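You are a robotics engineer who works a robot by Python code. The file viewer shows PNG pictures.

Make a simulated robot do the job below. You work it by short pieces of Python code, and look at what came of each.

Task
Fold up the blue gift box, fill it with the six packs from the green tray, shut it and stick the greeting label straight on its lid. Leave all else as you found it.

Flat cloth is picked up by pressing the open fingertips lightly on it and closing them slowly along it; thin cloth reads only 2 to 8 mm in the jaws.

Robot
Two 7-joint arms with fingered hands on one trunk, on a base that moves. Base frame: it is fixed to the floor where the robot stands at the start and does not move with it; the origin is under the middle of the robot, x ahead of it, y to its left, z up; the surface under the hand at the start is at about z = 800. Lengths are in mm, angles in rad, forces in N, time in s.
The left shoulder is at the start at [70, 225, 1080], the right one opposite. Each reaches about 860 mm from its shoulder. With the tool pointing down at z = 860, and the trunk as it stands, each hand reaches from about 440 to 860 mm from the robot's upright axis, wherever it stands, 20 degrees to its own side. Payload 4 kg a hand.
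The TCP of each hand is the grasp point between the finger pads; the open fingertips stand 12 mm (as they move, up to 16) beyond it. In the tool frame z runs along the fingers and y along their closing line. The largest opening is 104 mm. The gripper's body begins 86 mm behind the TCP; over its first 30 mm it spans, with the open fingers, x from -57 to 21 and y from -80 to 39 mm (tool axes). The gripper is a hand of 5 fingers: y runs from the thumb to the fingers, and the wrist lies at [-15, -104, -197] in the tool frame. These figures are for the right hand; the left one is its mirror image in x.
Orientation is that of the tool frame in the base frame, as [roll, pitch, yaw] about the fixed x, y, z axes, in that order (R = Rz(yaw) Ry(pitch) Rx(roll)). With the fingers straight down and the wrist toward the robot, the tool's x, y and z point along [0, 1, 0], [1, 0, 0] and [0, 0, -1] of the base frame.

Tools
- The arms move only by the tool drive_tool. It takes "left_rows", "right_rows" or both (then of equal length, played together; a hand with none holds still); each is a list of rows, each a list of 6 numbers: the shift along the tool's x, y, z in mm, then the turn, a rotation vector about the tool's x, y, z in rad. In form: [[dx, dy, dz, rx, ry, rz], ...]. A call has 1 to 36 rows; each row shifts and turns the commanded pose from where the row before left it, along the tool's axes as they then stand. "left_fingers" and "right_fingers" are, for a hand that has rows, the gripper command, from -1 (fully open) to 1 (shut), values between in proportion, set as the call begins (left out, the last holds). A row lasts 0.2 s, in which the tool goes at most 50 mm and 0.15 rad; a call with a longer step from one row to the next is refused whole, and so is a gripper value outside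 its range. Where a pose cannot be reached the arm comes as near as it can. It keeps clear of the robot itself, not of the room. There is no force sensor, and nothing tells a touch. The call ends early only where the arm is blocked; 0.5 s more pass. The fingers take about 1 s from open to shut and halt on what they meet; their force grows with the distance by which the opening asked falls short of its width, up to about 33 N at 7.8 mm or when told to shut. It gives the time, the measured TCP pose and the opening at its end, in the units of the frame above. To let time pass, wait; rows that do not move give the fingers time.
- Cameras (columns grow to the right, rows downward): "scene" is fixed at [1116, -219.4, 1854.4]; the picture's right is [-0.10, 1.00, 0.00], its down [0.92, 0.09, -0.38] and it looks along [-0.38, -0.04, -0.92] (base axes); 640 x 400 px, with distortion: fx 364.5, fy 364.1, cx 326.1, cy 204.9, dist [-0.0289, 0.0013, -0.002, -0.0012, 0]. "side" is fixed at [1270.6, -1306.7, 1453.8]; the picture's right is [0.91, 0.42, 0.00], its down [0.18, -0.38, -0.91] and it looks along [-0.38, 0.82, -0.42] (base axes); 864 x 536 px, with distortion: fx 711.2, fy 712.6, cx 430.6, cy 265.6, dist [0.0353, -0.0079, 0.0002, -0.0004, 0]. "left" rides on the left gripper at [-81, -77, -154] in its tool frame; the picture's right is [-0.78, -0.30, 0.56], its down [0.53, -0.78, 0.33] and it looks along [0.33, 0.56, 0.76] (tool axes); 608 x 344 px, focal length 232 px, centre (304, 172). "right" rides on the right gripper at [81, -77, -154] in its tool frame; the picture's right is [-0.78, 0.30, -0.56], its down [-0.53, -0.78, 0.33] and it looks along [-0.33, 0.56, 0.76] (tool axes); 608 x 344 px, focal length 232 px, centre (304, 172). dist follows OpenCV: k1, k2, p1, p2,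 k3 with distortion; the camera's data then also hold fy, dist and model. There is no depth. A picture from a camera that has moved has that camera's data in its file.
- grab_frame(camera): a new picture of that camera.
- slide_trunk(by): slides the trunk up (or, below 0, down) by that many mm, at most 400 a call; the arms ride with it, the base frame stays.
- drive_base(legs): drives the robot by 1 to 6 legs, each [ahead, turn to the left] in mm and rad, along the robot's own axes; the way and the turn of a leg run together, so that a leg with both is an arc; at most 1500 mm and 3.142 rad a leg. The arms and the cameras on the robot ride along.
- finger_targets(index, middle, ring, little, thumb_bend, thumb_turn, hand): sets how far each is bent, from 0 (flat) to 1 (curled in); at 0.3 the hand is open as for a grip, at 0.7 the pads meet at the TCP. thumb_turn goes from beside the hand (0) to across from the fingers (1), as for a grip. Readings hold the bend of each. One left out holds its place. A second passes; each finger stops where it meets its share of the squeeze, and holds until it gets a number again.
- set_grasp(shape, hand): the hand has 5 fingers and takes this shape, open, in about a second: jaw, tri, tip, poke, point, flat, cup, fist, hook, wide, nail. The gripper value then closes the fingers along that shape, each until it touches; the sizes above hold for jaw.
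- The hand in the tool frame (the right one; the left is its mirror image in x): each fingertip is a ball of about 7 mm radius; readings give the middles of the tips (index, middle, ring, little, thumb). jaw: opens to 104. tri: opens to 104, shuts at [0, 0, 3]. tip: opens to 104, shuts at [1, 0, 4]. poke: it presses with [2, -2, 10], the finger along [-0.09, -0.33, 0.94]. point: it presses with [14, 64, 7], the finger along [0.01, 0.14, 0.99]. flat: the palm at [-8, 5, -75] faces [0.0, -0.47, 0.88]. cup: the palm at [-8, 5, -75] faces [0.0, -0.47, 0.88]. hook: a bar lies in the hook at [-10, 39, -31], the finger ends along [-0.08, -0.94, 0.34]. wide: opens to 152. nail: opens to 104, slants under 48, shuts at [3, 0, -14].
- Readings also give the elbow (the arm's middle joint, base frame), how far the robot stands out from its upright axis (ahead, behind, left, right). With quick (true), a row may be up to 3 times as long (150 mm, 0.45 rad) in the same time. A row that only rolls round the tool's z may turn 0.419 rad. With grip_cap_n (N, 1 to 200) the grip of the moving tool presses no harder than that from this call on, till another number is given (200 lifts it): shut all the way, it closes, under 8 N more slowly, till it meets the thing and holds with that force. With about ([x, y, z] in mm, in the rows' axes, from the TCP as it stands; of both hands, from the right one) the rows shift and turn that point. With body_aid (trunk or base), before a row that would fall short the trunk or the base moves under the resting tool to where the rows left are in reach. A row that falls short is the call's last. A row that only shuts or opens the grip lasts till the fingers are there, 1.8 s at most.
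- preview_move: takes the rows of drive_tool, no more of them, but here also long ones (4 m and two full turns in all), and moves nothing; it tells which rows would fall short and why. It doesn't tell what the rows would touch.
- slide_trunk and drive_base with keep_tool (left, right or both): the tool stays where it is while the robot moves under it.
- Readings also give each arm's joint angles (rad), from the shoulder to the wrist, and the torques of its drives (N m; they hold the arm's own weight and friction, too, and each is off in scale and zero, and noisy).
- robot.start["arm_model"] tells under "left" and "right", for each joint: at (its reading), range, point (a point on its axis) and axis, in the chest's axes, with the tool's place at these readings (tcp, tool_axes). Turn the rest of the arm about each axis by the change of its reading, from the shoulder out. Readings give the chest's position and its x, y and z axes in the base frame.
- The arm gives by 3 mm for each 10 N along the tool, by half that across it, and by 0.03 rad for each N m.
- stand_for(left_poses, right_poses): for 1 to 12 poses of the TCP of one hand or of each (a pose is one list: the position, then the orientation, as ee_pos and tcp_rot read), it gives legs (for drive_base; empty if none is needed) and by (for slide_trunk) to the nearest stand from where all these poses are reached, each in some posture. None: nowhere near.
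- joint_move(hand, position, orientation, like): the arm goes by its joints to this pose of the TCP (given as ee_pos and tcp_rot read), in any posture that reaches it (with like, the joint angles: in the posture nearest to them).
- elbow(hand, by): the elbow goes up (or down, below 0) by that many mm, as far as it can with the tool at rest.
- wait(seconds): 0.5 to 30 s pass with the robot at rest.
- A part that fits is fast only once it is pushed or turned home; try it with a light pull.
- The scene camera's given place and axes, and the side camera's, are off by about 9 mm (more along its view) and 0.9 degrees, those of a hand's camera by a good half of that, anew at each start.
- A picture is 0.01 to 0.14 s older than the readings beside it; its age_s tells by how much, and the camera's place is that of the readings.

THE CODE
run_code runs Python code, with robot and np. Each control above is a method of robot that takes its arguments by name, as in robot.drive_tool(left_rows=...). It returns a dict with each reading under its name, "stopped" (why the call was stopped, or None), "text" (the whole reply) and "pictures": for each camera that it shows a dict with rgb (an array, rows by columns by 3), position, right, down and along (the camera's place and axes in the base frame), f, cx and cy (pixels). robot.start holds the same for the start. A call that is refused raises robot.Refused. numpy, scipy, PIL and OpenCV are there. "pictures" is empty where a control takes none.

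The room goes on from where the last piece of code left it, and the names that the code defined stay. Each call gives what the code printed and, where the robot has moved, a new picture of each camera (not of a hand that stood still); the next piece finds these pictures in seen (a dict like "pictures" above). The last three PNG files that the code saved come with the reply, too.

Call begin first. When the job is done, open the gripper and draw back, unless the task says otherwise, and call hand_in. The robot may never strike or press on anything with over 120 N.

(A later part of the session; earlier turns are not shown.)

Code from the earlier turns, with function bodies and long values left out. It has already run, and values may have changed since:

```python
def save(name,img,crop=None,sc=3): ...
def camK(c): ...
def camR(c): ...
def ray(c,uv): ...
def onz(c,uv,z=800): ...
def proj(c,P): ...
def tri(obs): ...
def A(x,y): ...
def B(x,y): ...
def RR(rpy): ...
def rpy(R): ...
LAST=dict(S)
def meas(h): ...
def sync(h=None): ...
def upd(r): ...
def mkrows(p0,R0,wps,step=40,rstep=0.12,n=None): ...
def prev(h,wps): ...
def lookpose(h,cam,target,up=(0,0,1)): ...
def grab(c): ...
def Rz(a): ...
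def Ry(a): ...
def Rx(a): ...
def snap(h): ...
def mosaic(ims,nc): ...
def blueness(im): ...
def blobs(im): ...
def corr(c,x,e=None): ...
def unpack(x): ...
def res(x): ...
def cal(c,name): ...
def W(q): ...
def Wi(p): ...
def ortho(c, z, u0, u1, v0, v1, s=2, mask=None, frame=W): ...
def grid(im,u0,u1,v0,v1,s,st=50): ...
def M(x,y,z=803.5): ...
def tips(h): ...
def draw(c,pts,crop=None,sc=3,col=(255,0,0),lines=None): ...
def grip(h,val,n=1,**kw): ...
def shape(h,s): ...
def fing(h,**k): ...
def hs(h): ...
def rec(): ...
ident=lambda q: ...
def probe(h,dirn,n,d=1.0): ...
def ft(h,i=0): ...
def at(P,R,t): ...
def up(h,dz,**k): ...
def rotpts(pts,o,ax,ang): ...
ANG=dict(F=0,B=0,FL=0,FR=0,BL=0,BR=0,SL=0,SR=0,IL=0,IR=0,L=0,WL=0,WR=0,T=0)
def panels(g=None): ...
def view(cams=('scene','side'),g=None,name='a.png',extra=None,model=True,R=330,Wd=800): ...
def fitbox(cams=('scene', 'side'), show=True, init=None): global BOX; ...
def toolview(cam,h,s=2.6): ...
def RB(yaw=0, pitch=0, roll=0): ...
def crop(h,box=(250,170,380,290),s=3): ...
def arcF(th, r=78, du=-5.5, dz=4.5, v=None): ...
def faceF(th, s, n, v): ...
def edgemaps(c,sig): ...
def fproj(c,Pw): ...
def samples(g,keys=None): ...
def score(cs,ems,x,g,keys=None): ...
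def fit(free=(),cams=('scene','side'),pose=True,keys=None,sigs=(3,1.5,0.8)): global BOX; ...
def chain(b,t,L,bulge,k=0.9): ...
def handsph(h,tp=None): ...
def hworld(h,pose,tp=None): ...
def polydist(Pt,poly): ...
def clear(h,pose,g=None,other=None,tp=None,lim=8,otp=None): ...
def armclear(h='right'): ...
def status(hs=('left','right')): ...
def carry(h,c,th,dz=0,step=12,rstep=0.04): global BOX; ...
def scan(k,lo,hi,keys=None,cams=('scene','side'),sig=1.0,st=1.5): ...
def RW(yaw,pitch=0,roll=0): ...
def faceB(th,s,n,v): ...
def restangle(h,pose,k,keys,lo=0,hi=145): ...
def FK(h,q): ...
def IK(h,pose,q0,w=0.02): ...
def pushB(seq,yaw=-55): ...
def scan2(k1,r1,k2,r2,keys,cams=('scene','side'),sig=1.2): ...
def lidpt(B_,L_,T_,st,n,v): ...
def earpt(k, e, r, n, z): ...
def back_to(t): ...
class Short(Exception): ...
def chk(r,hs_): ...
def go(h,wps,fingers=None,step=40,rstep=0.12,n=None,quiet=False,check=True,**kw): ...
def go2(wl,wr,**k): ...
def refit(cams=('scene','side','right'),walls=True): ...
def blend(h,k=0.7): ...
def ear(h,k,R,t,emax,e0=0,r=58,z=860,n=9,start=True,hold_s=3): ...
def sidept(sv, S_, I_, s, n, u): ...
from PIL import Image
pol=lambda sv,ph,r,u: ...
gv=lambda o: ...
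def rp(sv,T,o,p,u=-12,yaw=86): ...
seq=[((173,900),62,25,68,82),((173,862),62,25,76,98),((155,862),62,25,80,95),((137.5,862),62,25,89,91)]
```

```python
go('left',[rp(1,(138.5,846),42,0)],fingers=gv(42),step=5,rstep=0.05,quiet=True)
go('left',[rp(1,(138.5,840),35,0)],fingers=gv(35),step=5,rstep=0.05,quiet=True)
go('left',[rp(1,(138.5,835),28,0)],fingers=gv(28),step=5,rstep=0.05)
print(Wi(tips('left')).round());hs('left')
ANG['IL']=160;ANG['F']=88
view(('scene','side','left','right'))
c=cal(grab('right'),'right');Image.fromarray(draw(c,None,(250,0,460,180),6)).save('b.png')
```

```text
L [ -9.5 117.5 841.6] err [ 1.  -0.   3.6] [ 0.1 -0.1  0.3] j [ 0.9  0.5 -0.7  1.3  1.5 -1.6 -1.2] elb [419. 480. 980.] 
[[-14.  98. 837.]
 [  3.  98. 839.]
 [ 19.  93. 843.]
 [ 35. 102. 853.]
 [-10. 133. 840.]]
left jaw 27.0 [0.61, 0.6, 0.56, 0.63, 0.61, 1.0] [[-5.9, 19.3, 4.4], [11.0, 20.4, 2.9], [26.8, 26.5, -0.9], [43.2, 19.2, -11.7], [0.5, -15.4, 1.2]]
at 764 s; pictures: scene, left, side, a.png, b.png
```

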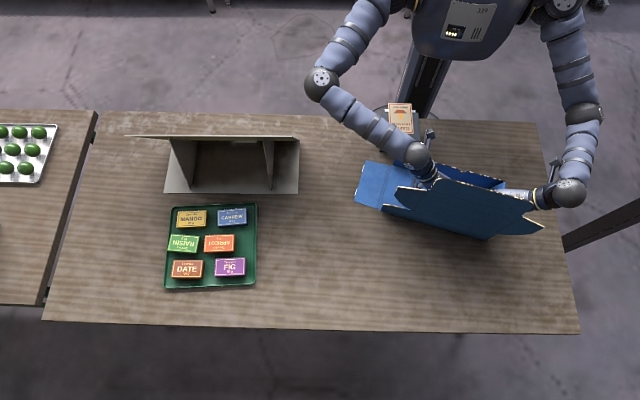

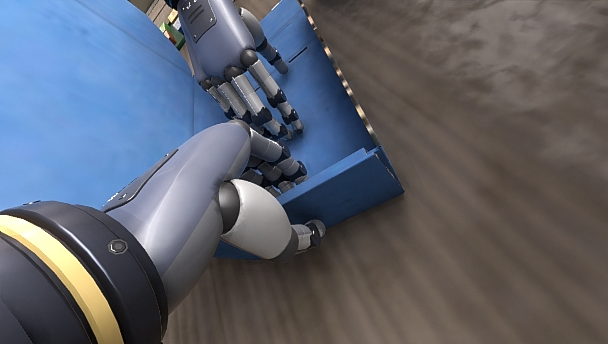

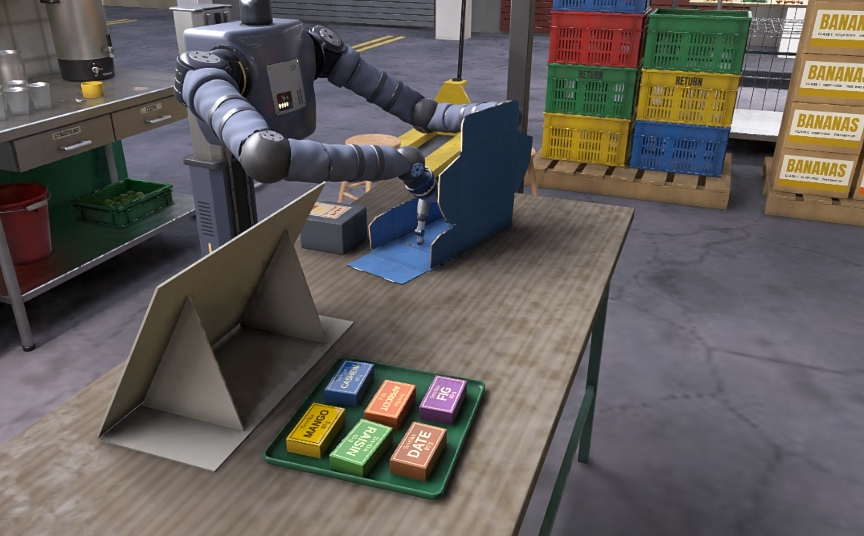

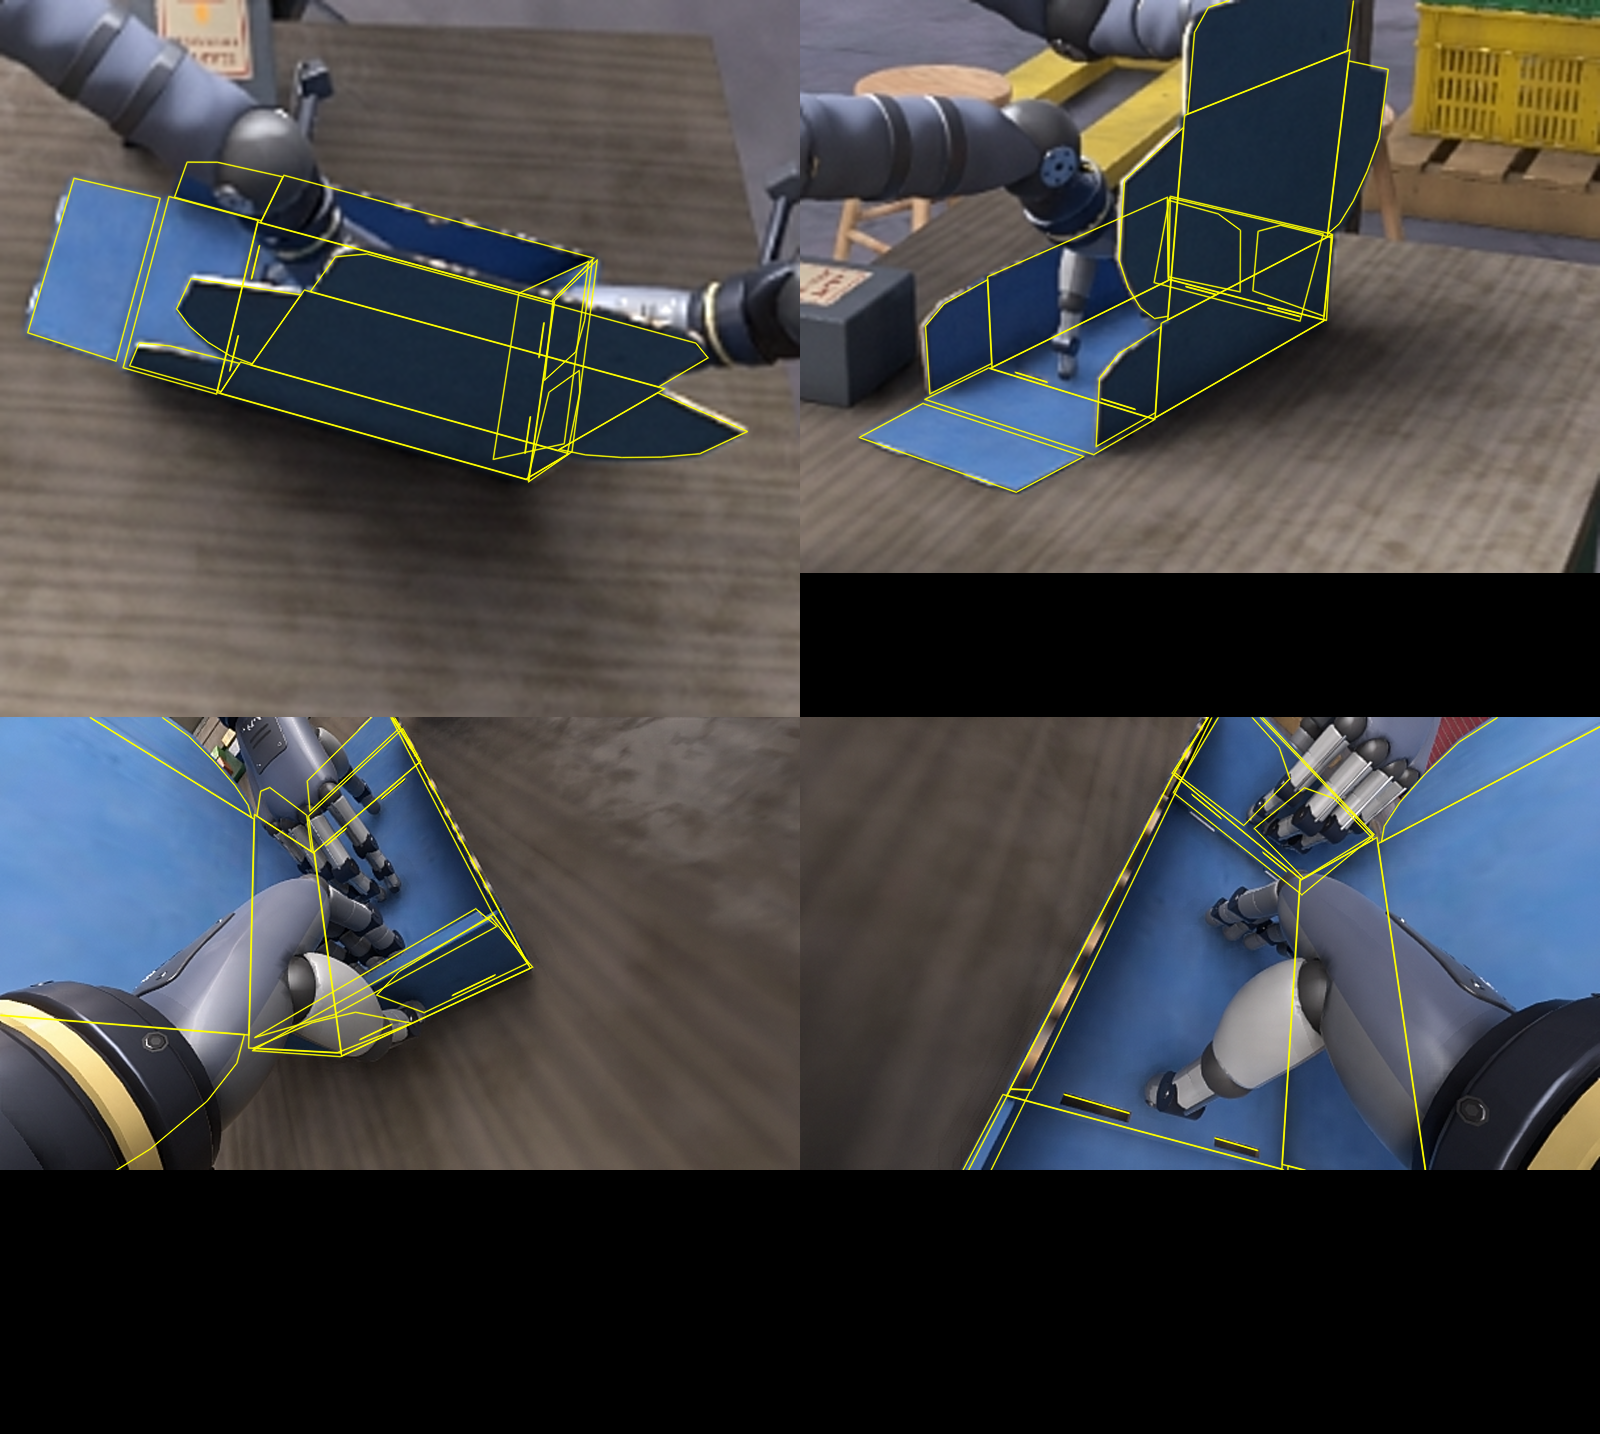

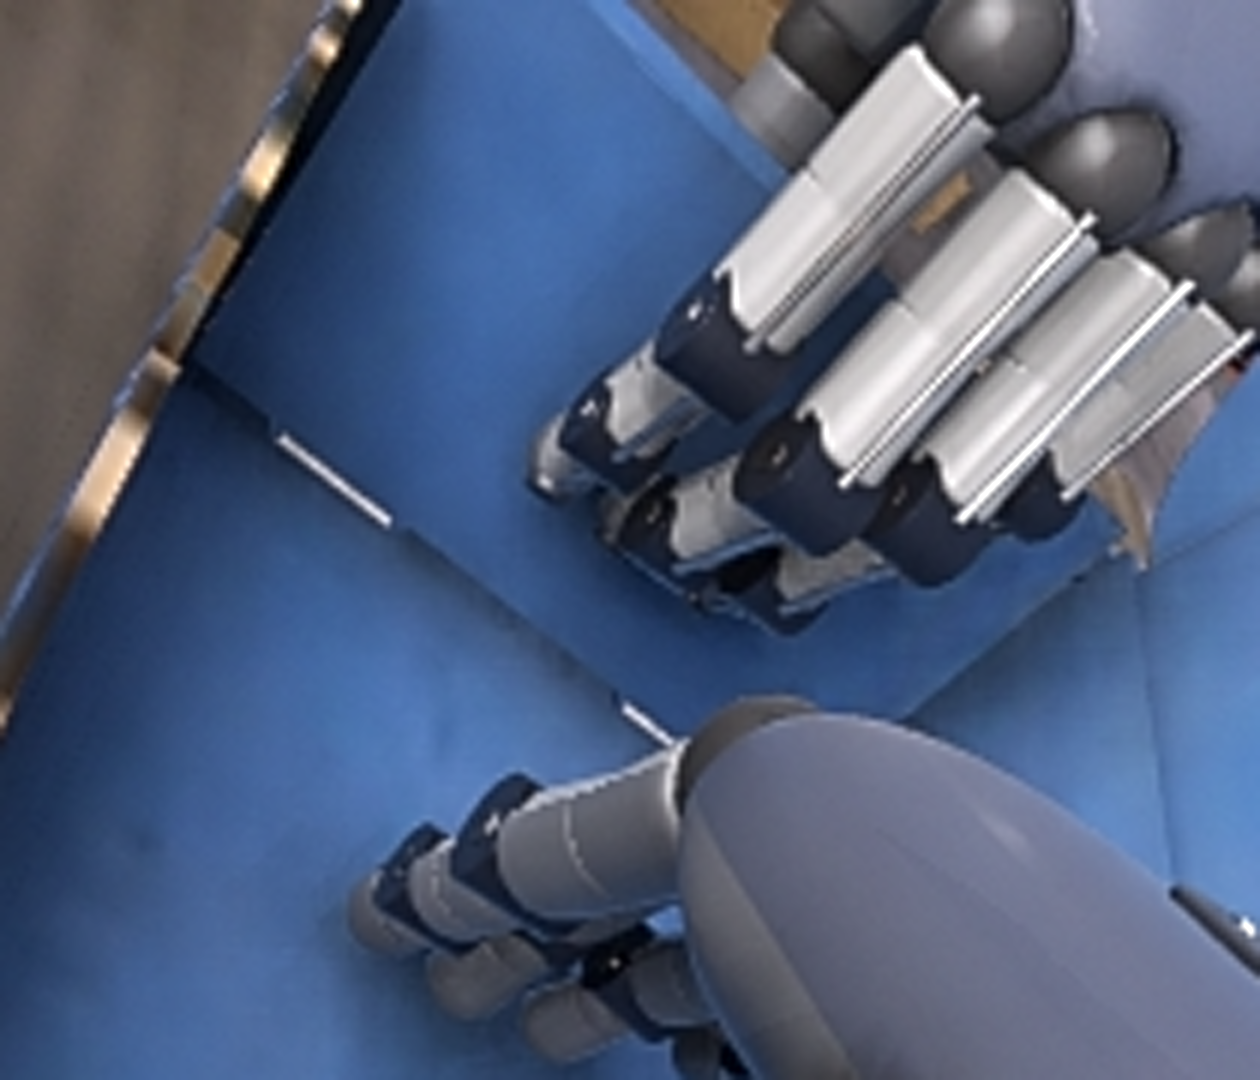

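```python
Rp=RB(-88,0)
go('left',[(W((-10,122,833)),Rp)],fingers=gv(21),step=3,rstep=0.03)
print(Wi(tips('left')).round())
go('left',[(W((-10,124.5,830)),Rp)],fingers=1,step=2,grip_cap_n=15)
grip('left',1,n=3,grip_cap_n=15)
print(Wi(tips('left')).round());hs('left');status()
ANG['IL']=180
view(('scene','side','left','right'))
c=cal(grab('right'),'right');Image.fromarray(draw(c,None,(250,0,460,180),6,lines=[W(panels()[k]) for k in ('s1L','s2L')])).save('b.png')
```

```text
L [-10.3 120.6 837.8] err [-0.3 -1.4  4.8] [-0.6 -0.1 -0.1] j [ 0.9  0.5 -0.7  1.3  1.5 -1.6 -1.2] elb [416. 477. 983.] 
[[-15. 101. 835.]
 [  1. 101. 836.]
 [ 19. 102. 838.]
 [ 33. 105. 850.]
 [-12. 135. 837.]]
L [-10.3 120.7 837.5] err [-0.3 -3.8  7.5] [-0.7 -0.2 -0.3] j [ 0.9  0.5 -0.7  1.3  1.5 -1.6 -1.2] elb [418. 480. 980.] 
[[-15. 101. 835.]
 [  1. 101. 835.]
 [ 18. 102. 838.]
 [ 33. 105. 850.]
 [-12. 135. 836.]]
left jaw 25.7 [0.61, 0.61, 0.61, 0.64, 0.61, 1.0] [[-5.7, 19.5, 2.8], [10.8, 19.6, 2.5], [28.2, 19.2, 0.0], [42.8, 17.1, -11.6], [-0.8, -14.8, 0.9]]
L [-10.3 120.7 837.5] err [-0.3 -3.8  7.5] [-0.8 -0.3 -0.3] j [ 0.9  0.5 -0.7  1.3  1.5 -1.6 -1.2] elb [418. 480. 980.] 
R [-12.5 -54.3 812.3] err [0.2 1.2 7.3] [ 1.1 -0.9  0. ] j [ 1.3  0.6 -1.6  1.6  1.5 -0.7 -0.3] elb [ 458. -280. 1072.] board 102
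at 769 s; pictures: scene, side, a.png, b.png
```

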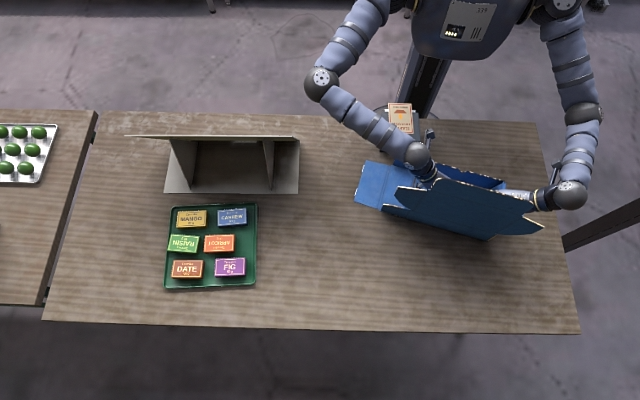

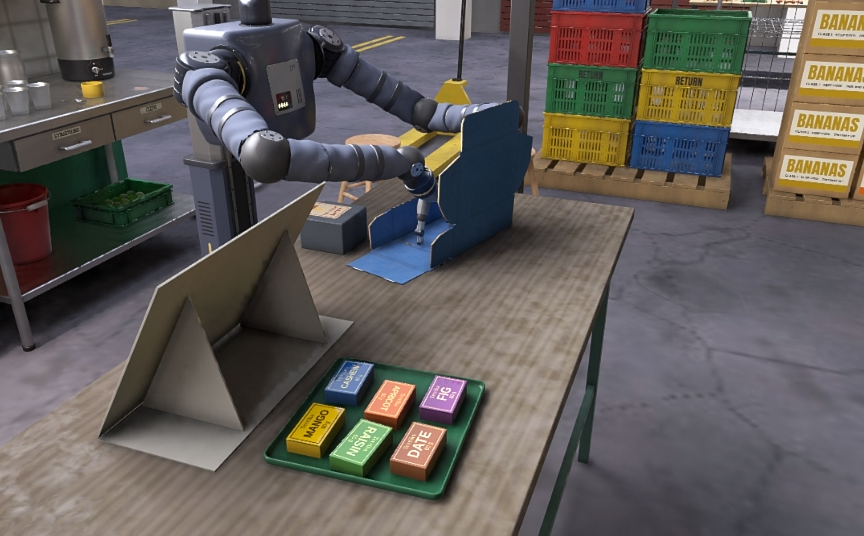

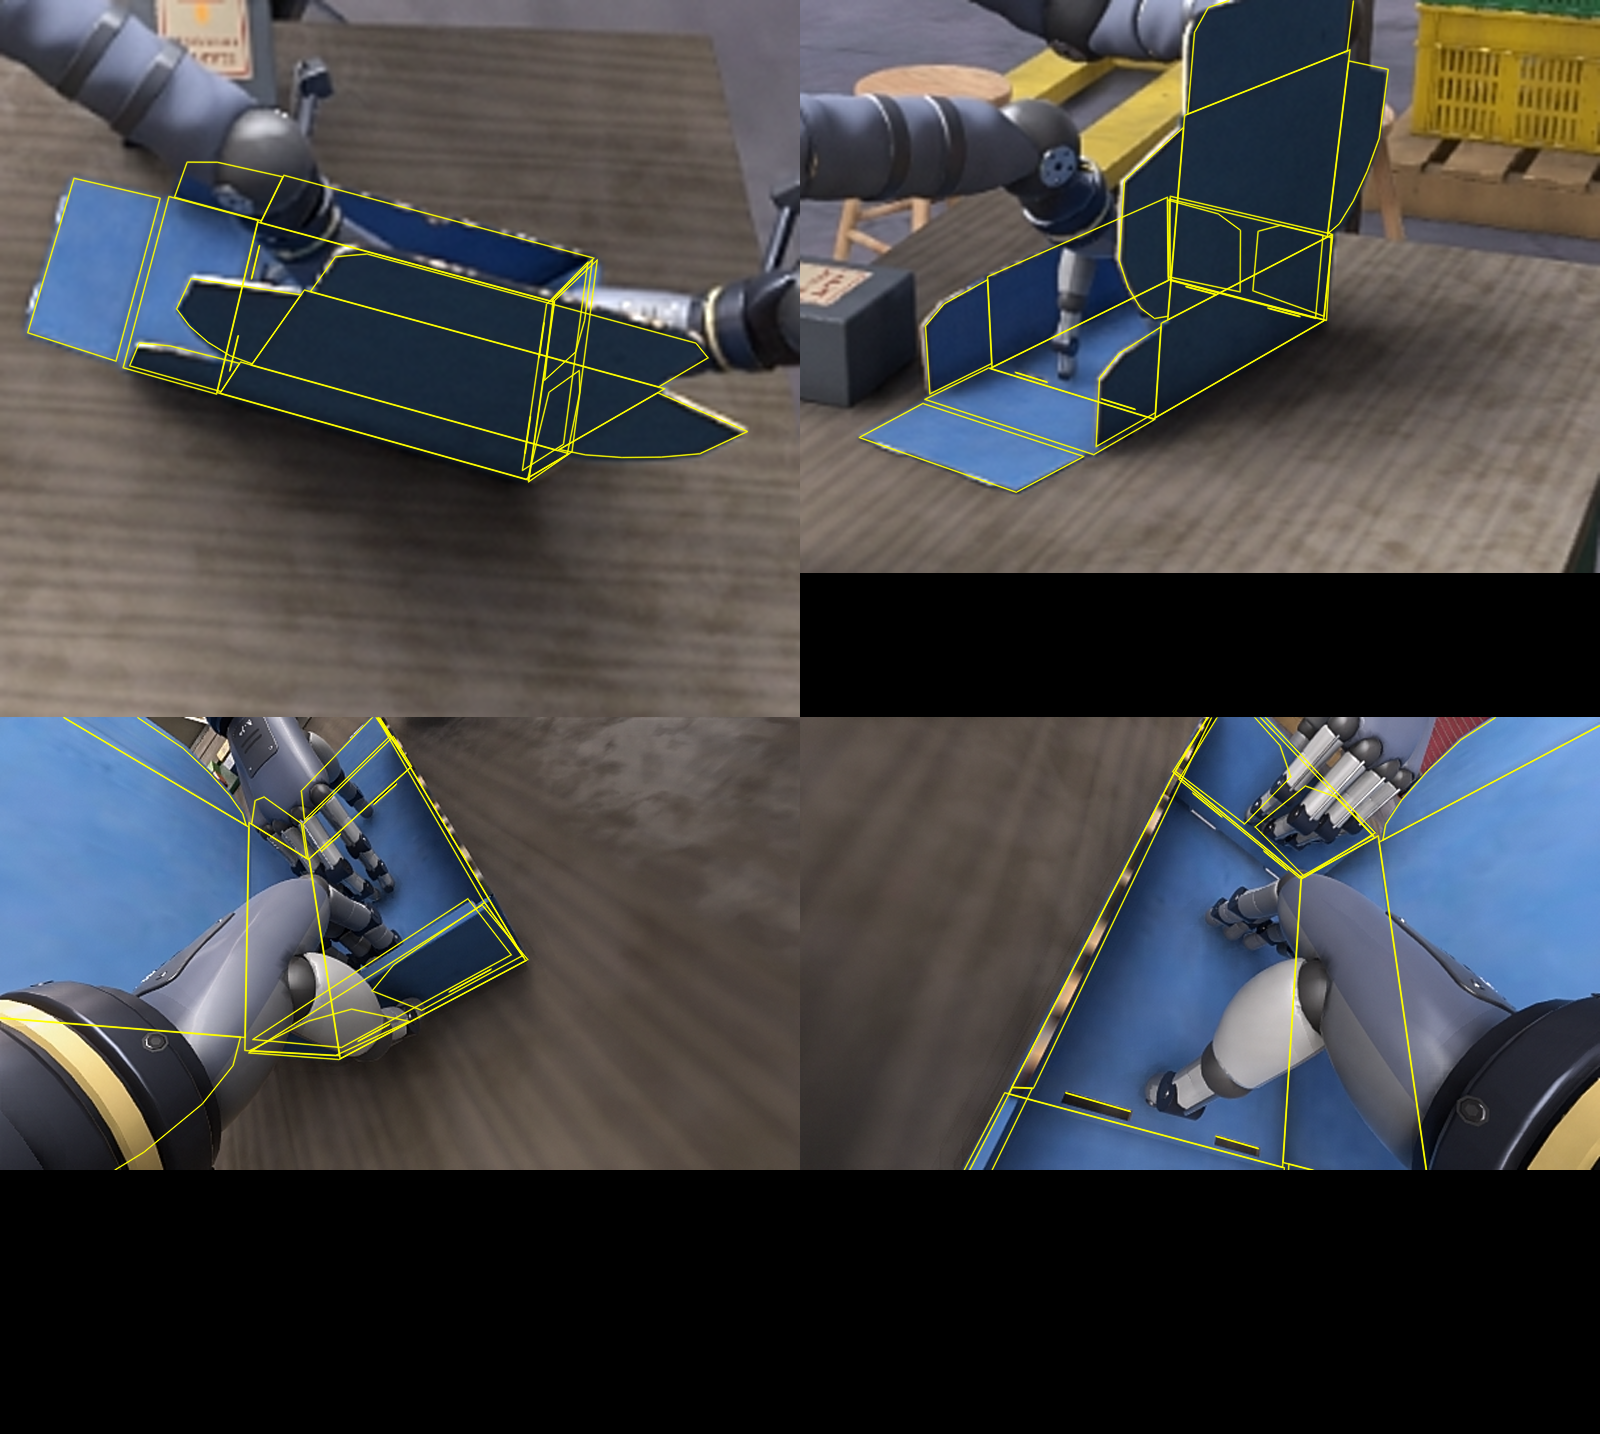

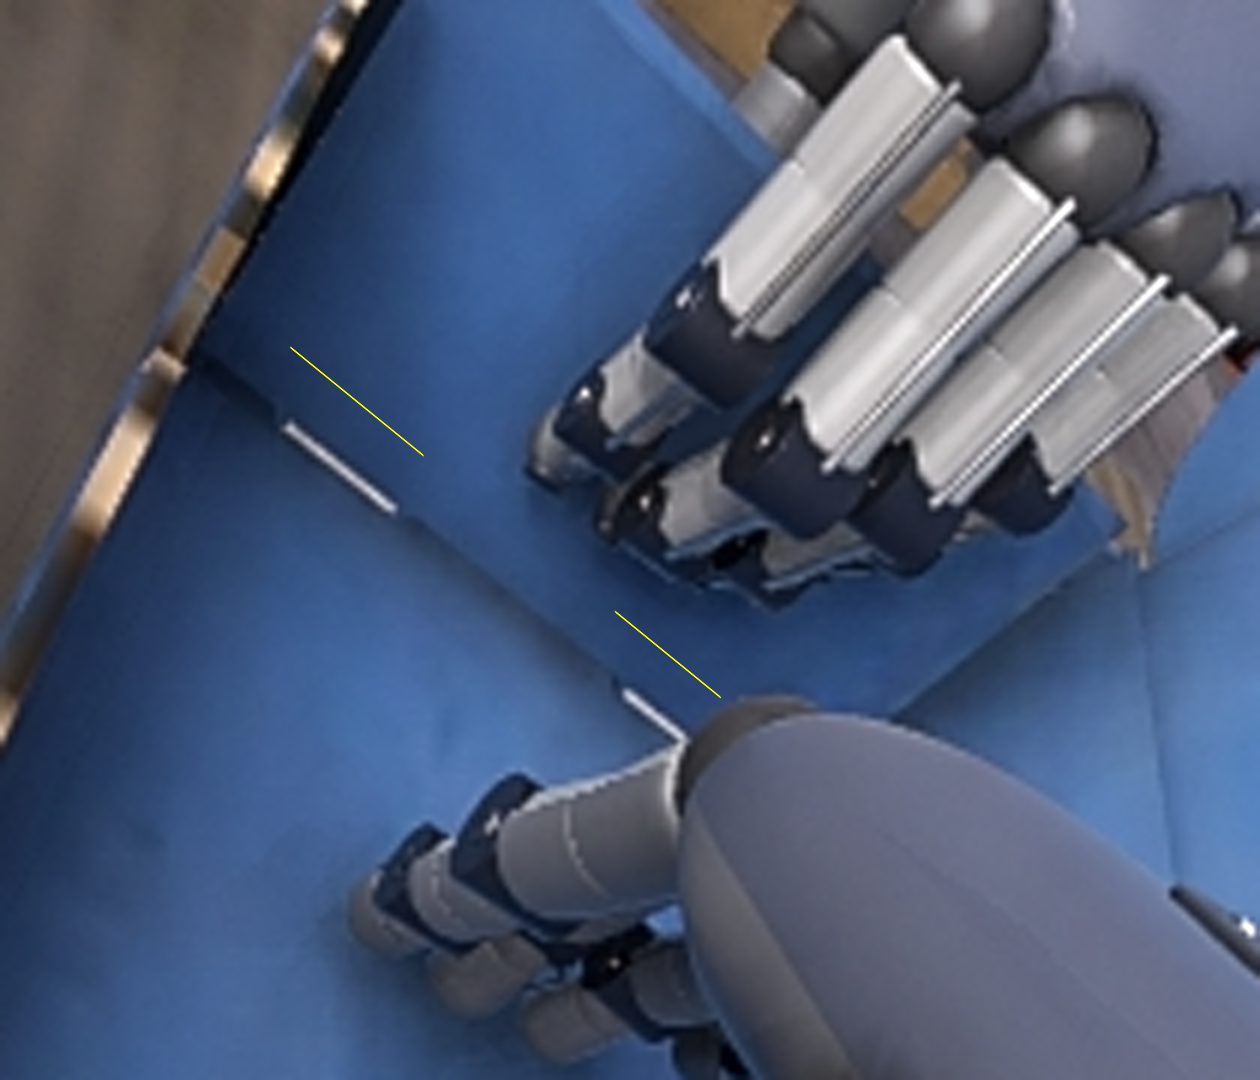

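```python
go('left',[(W((-10,122,838)),Rp)],step=3)
print(Wi(tips('left')).round());hs('left')
grip('left',1,n=3,grip_cap_n=25)
print(Wi(tips('left')).round());hs('left');status()
c=cal(grab('right'),'right');Image.fromarray(draw(c,None,(250,0,460,180),6,lines=[W(panels()[k]) for k in ('s1L','s2L')])).save('b.png')
```

```text
L [ -9.4 119.4 838.3] err [ 0.6 -2.6  0.3] [-0.4  0.1 -0.1] j [ 0.9  0.5 -0.7  1.3  1.5 -1.6 -1.2] elb [418. 481. 982.] 
[[-14. 100. 836.]
 [  2. 100. 836.]
 [ 18.  99. 839.]
 [ 34. 104. 850.]
 [-10. 134. 837.]]
left jaw 24.6 [0.61, 0.61, 0.61, 0.64, 0.62, 1.0] [[-5.7, 19.5, 2.8], [10.8, 19.6, 2.5], [26.9, 21.0, -1.0], [42.8, 17.1, -11.6], [-0.5, -14.2, 1.3]]
[[-15. 105. 835.]
 [  2. 104. 835.]
 [ 19. 105. 838.]
 [ 34. 109. 850.]
 [-10. 135. 836.]]
left jaw 19.8 [0.63, 0.63, 0.62, 0.66, 0.64, 1.0] [[-6.0, 17.1, 3.4], [10.8, 18.5, 3.1], [27.9, 18.2, 0.1], [42.8, 14.3, -11.2], [0.0, -13.5, 2.3]]
L [ -9.6 121.8 838.4] err [ 0.4 -0.2  0.4] [-0.4  0.1 -0.1] j [ 0.9  0.5 -0.7  1.3  1.5 -1.6 -1.2] elb [418. 481. 982.] 
R [-12.6 -52.  811.9] err [0.2 3.5 6.9] [ 1.1 -0.8  0.2] j [ 1.3  0.6 -1.6  1.6  1.5 -0.7 -0.3] elb [ 458. -280. 1072.] board 103
at 773 s; pictures: scene, left, side, b.png
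```

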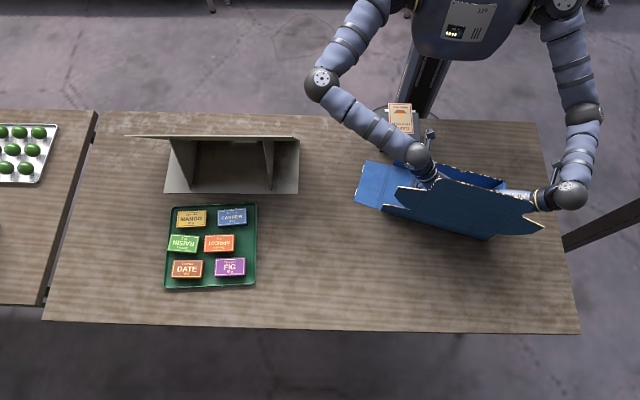

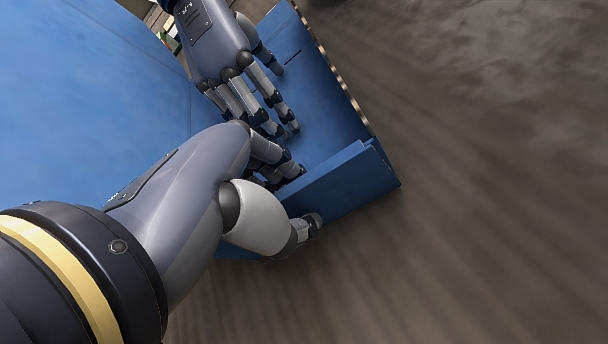

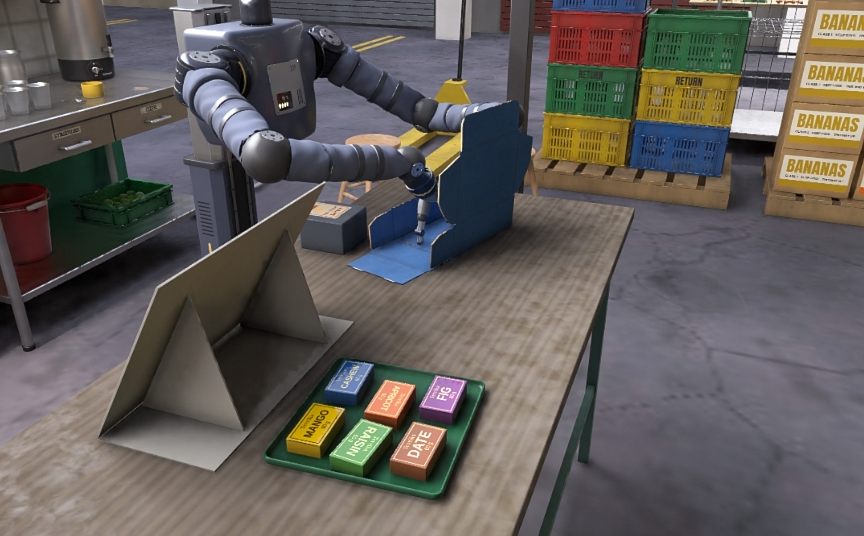

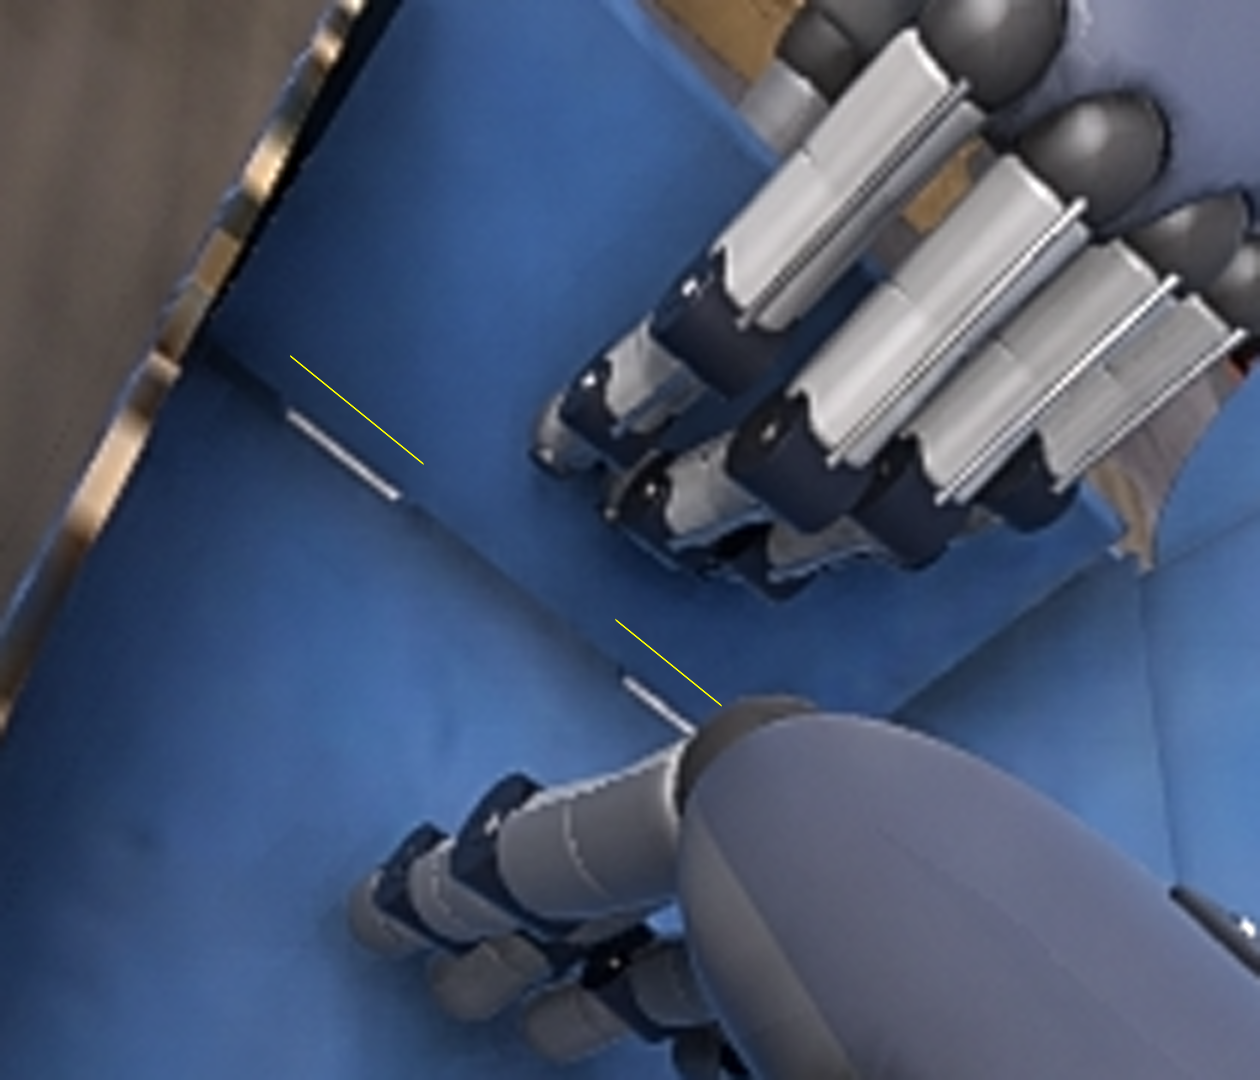

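```python
grip('left',1,n=4,grip_cap_n=200)
print(Wi(tips('left')).round());hs('left');status()
upd(robot.wait(seconds=1.5))
print(Wi(tips('left')).round());hs('left');status()
c=cal(grab('right'),'right');Image.fromarray(draw(c,None,(250,0,460,180),6,lines=[W(panels()[k]) for k in ('s1L','s2L')])).save('b.png')
c=cal(grab('left'),'left');Image.fromarray(draw(c,None,(200,100,440,280),6)).save('a.png')
```

```text
[[-19. 113. 834.]
 [  3. 111. 836.]
 [ 18. 111. 837.]
 [ 34. 112. 850.]
 [-10. 131. 837.]]
left jaw 10.5 [0.69, 0.69, 0.67, 0.69, 0.66, 1.0] [[-10.3, 9.1, 3.4], [11.9, 11.9, 1.9], [26.8, 12.3, 0.4], [42.1, 12.2, -12.6], [-0.7, -7.8, 0.7]]
L [ -8.9 122.8 837.6] err [ 1.1  0.8 -0.4] [-0.2  0.1 -0. ] j [ 0.9  0.5 -0.7  1.3  1.5 -1.6 -1.2] elb [419. 480. 984.] 
R [-12.6 -52.2 812.5] err [0.2 3.3 7.5] [ 1.4 -1.1  0.1] j [ 1.3  0.6 -1.6  1.6  1.5 -0.7 -0.3] elb [ 457. -284. 1069.] board 100
[[-12. 113. 837.]
 [  1. 112. 838.]
 [ 18. 112. 840.]
 [ 33. 112. 851.]
 [-11. 131. 839.]]
left jaw 9.7 [0.7, 0.69, 0.68, 0.68, 0.66, 1.0] [[-1.8, 10.1, 3.0], [11.0, 11.0, 1.9], [27.8, 11.3, -0.7], [42.8, 12.0, -12.0], [-0.2, -8.3, 0.4]]
L [-10.2 122.9 839.5] err [-0.2  0.9  1.5] [-0.1  0.1 -0.2] j [ 0.9  0.5 -0.7  1.3  1.5 -1.6 -1.2] elb [419. 480. 984.] 
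R [-12.9 -52.6 812.1] err [-0.1  2.9  7.1] [ 0.9 -0.8  0.1] j [ 1.3  0.6 -1.6  1.6  1.5 -0.7 -0.3] elb [ 456. -284. 1070.] board 101
at 778 s; pictures: scene, left, side, b.png, a.png
```

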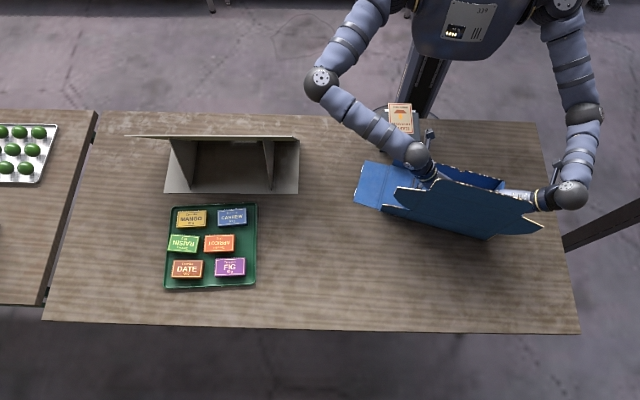

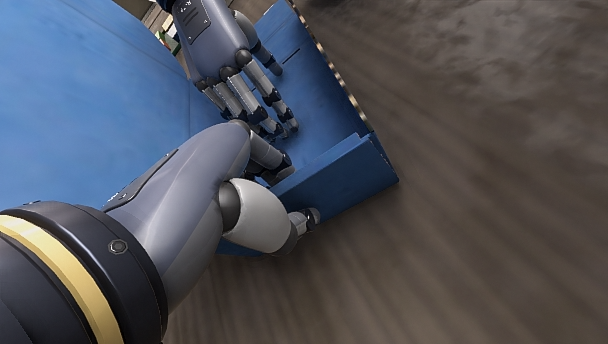

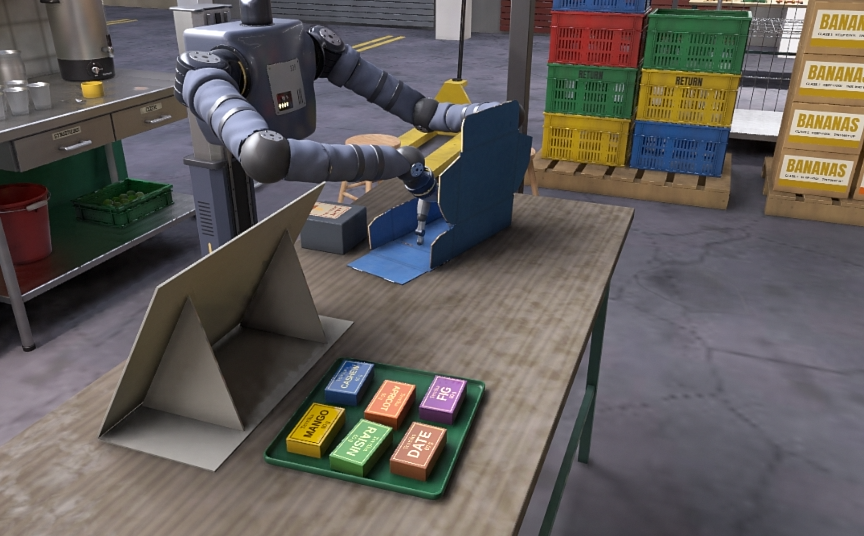

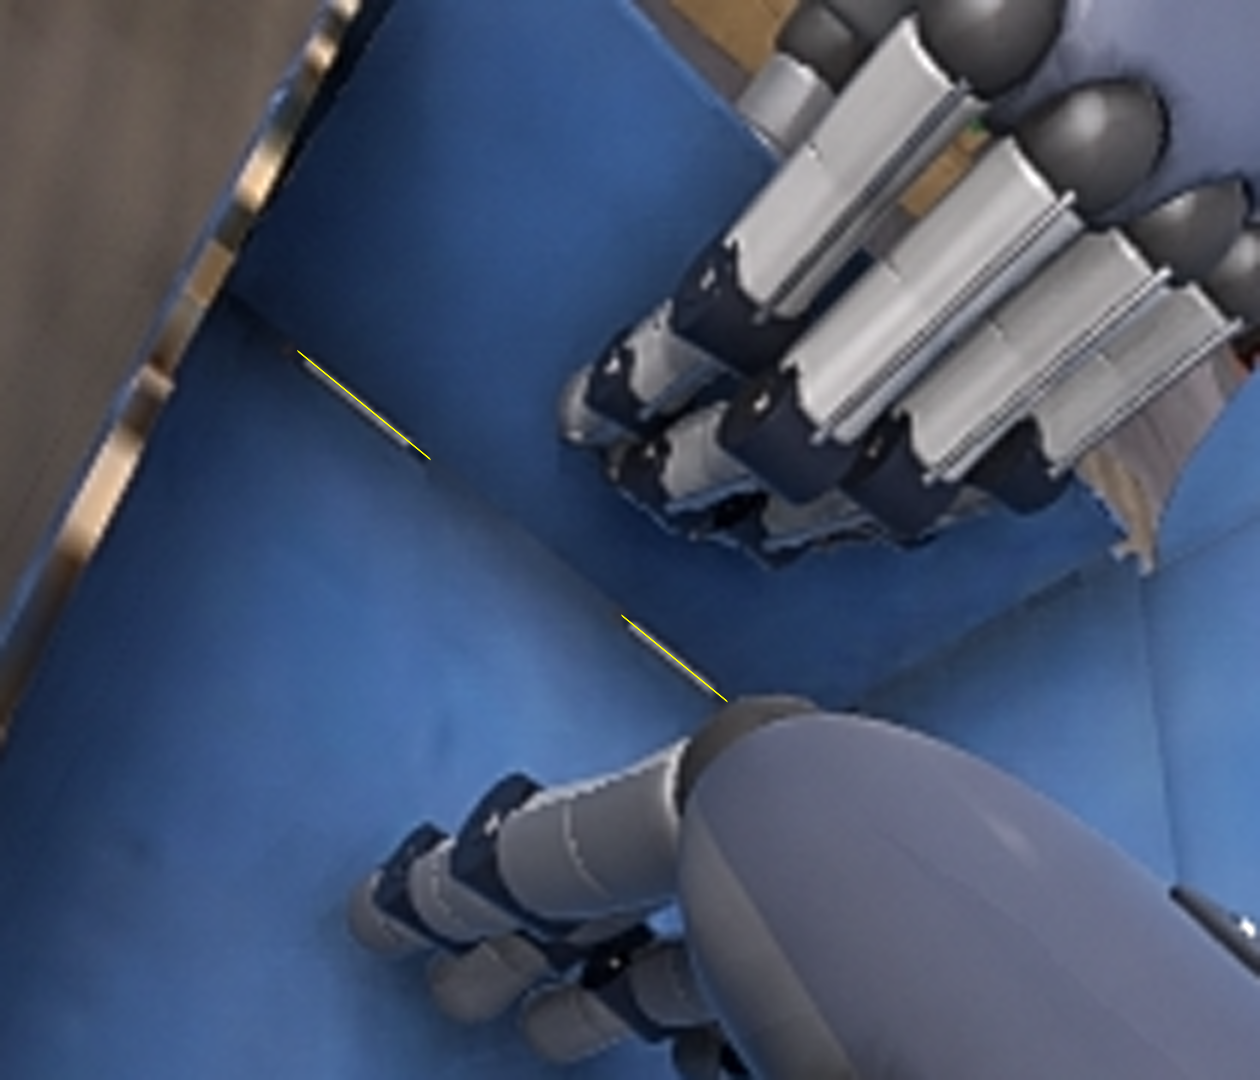

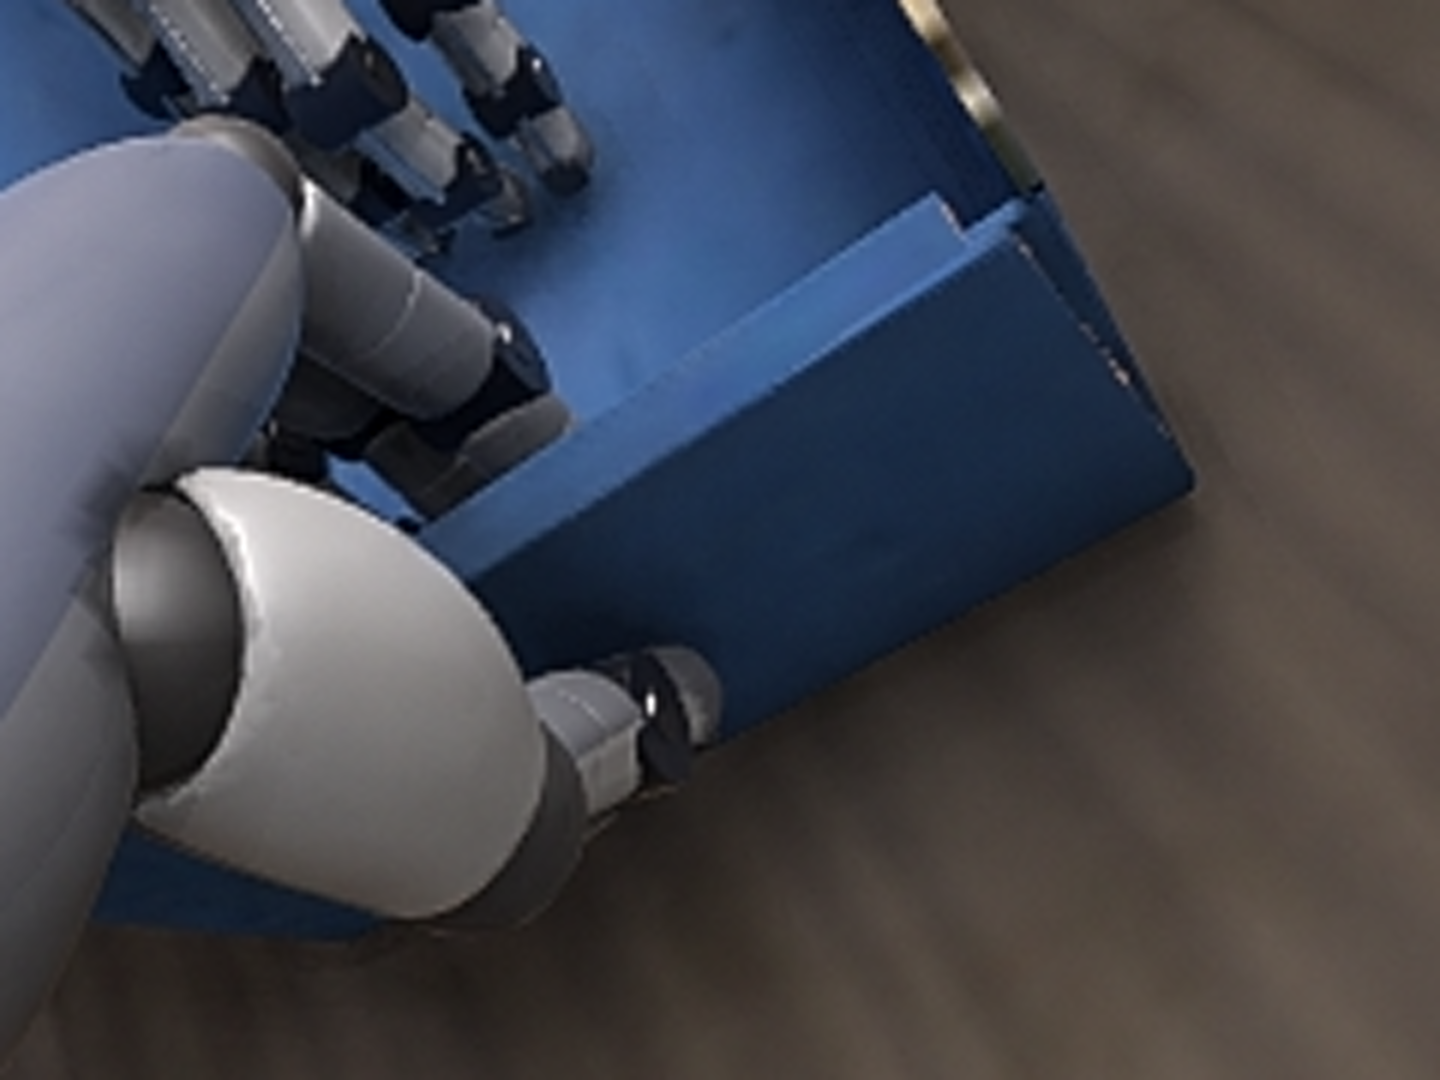

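```python
go('left',[(W((-10,123,834.5)),Rp)],step=2)
hs('left')
go('left',[(W((-10,123,838)),Rp)],step=2,quiet=True)
grip('left',gv(20),n=3);hs('left')
grip('left',gv(40),n=3);hs('left')
c=cal(grab('right'),'right');Image.fromarray(draw(c,None,(250,0,460,180),6)).save('b.png')
view(('scene','side','left','right'))
```

```text
L [ -9.2 122.7 839.9] err [ 0.8 -0.3  5.4] [-0.4 -0.  -0.3] j [ 0.9  0.5 -0.7  1.3  1.5 -1.6 -1.2] elb [419. 480. 984.] 
left jaw 8.5 [0.69, 0.68, 0.68, 0.69, 0.66, 1.0] [[-8.1, 9.9, 3.0], [11.6, 11.1, 2.8], [26.7, 10.9, -1.2], [43.1, 10.9, -13.8], [-1.0, -7.2, 1.2]]
left jaw 19.6 [0.62, 0.63, 0.63, 0.62, 0.62, 1.0] [[-5.9, 16.7, 3.9], [10.4, 17.2, 3.6], [26.9, 17.7, 0.4], [41.5, 19.2, -11.9], [-0.4, -18.7, 3.3]]
left jaw 38.5 [0.54, 0.55, 0.55, 0.55, 0.55, 1.0] [[-6.3, 26.2, 4.6], [10.5, 26.9, 4.0], [26.5, 28.1, 0.2], [41.5, 28.9, -13.3], [-0.5, -27.1, 2.7]]
at 785 s; pictures: scene, left, side, b.png, a.png
```

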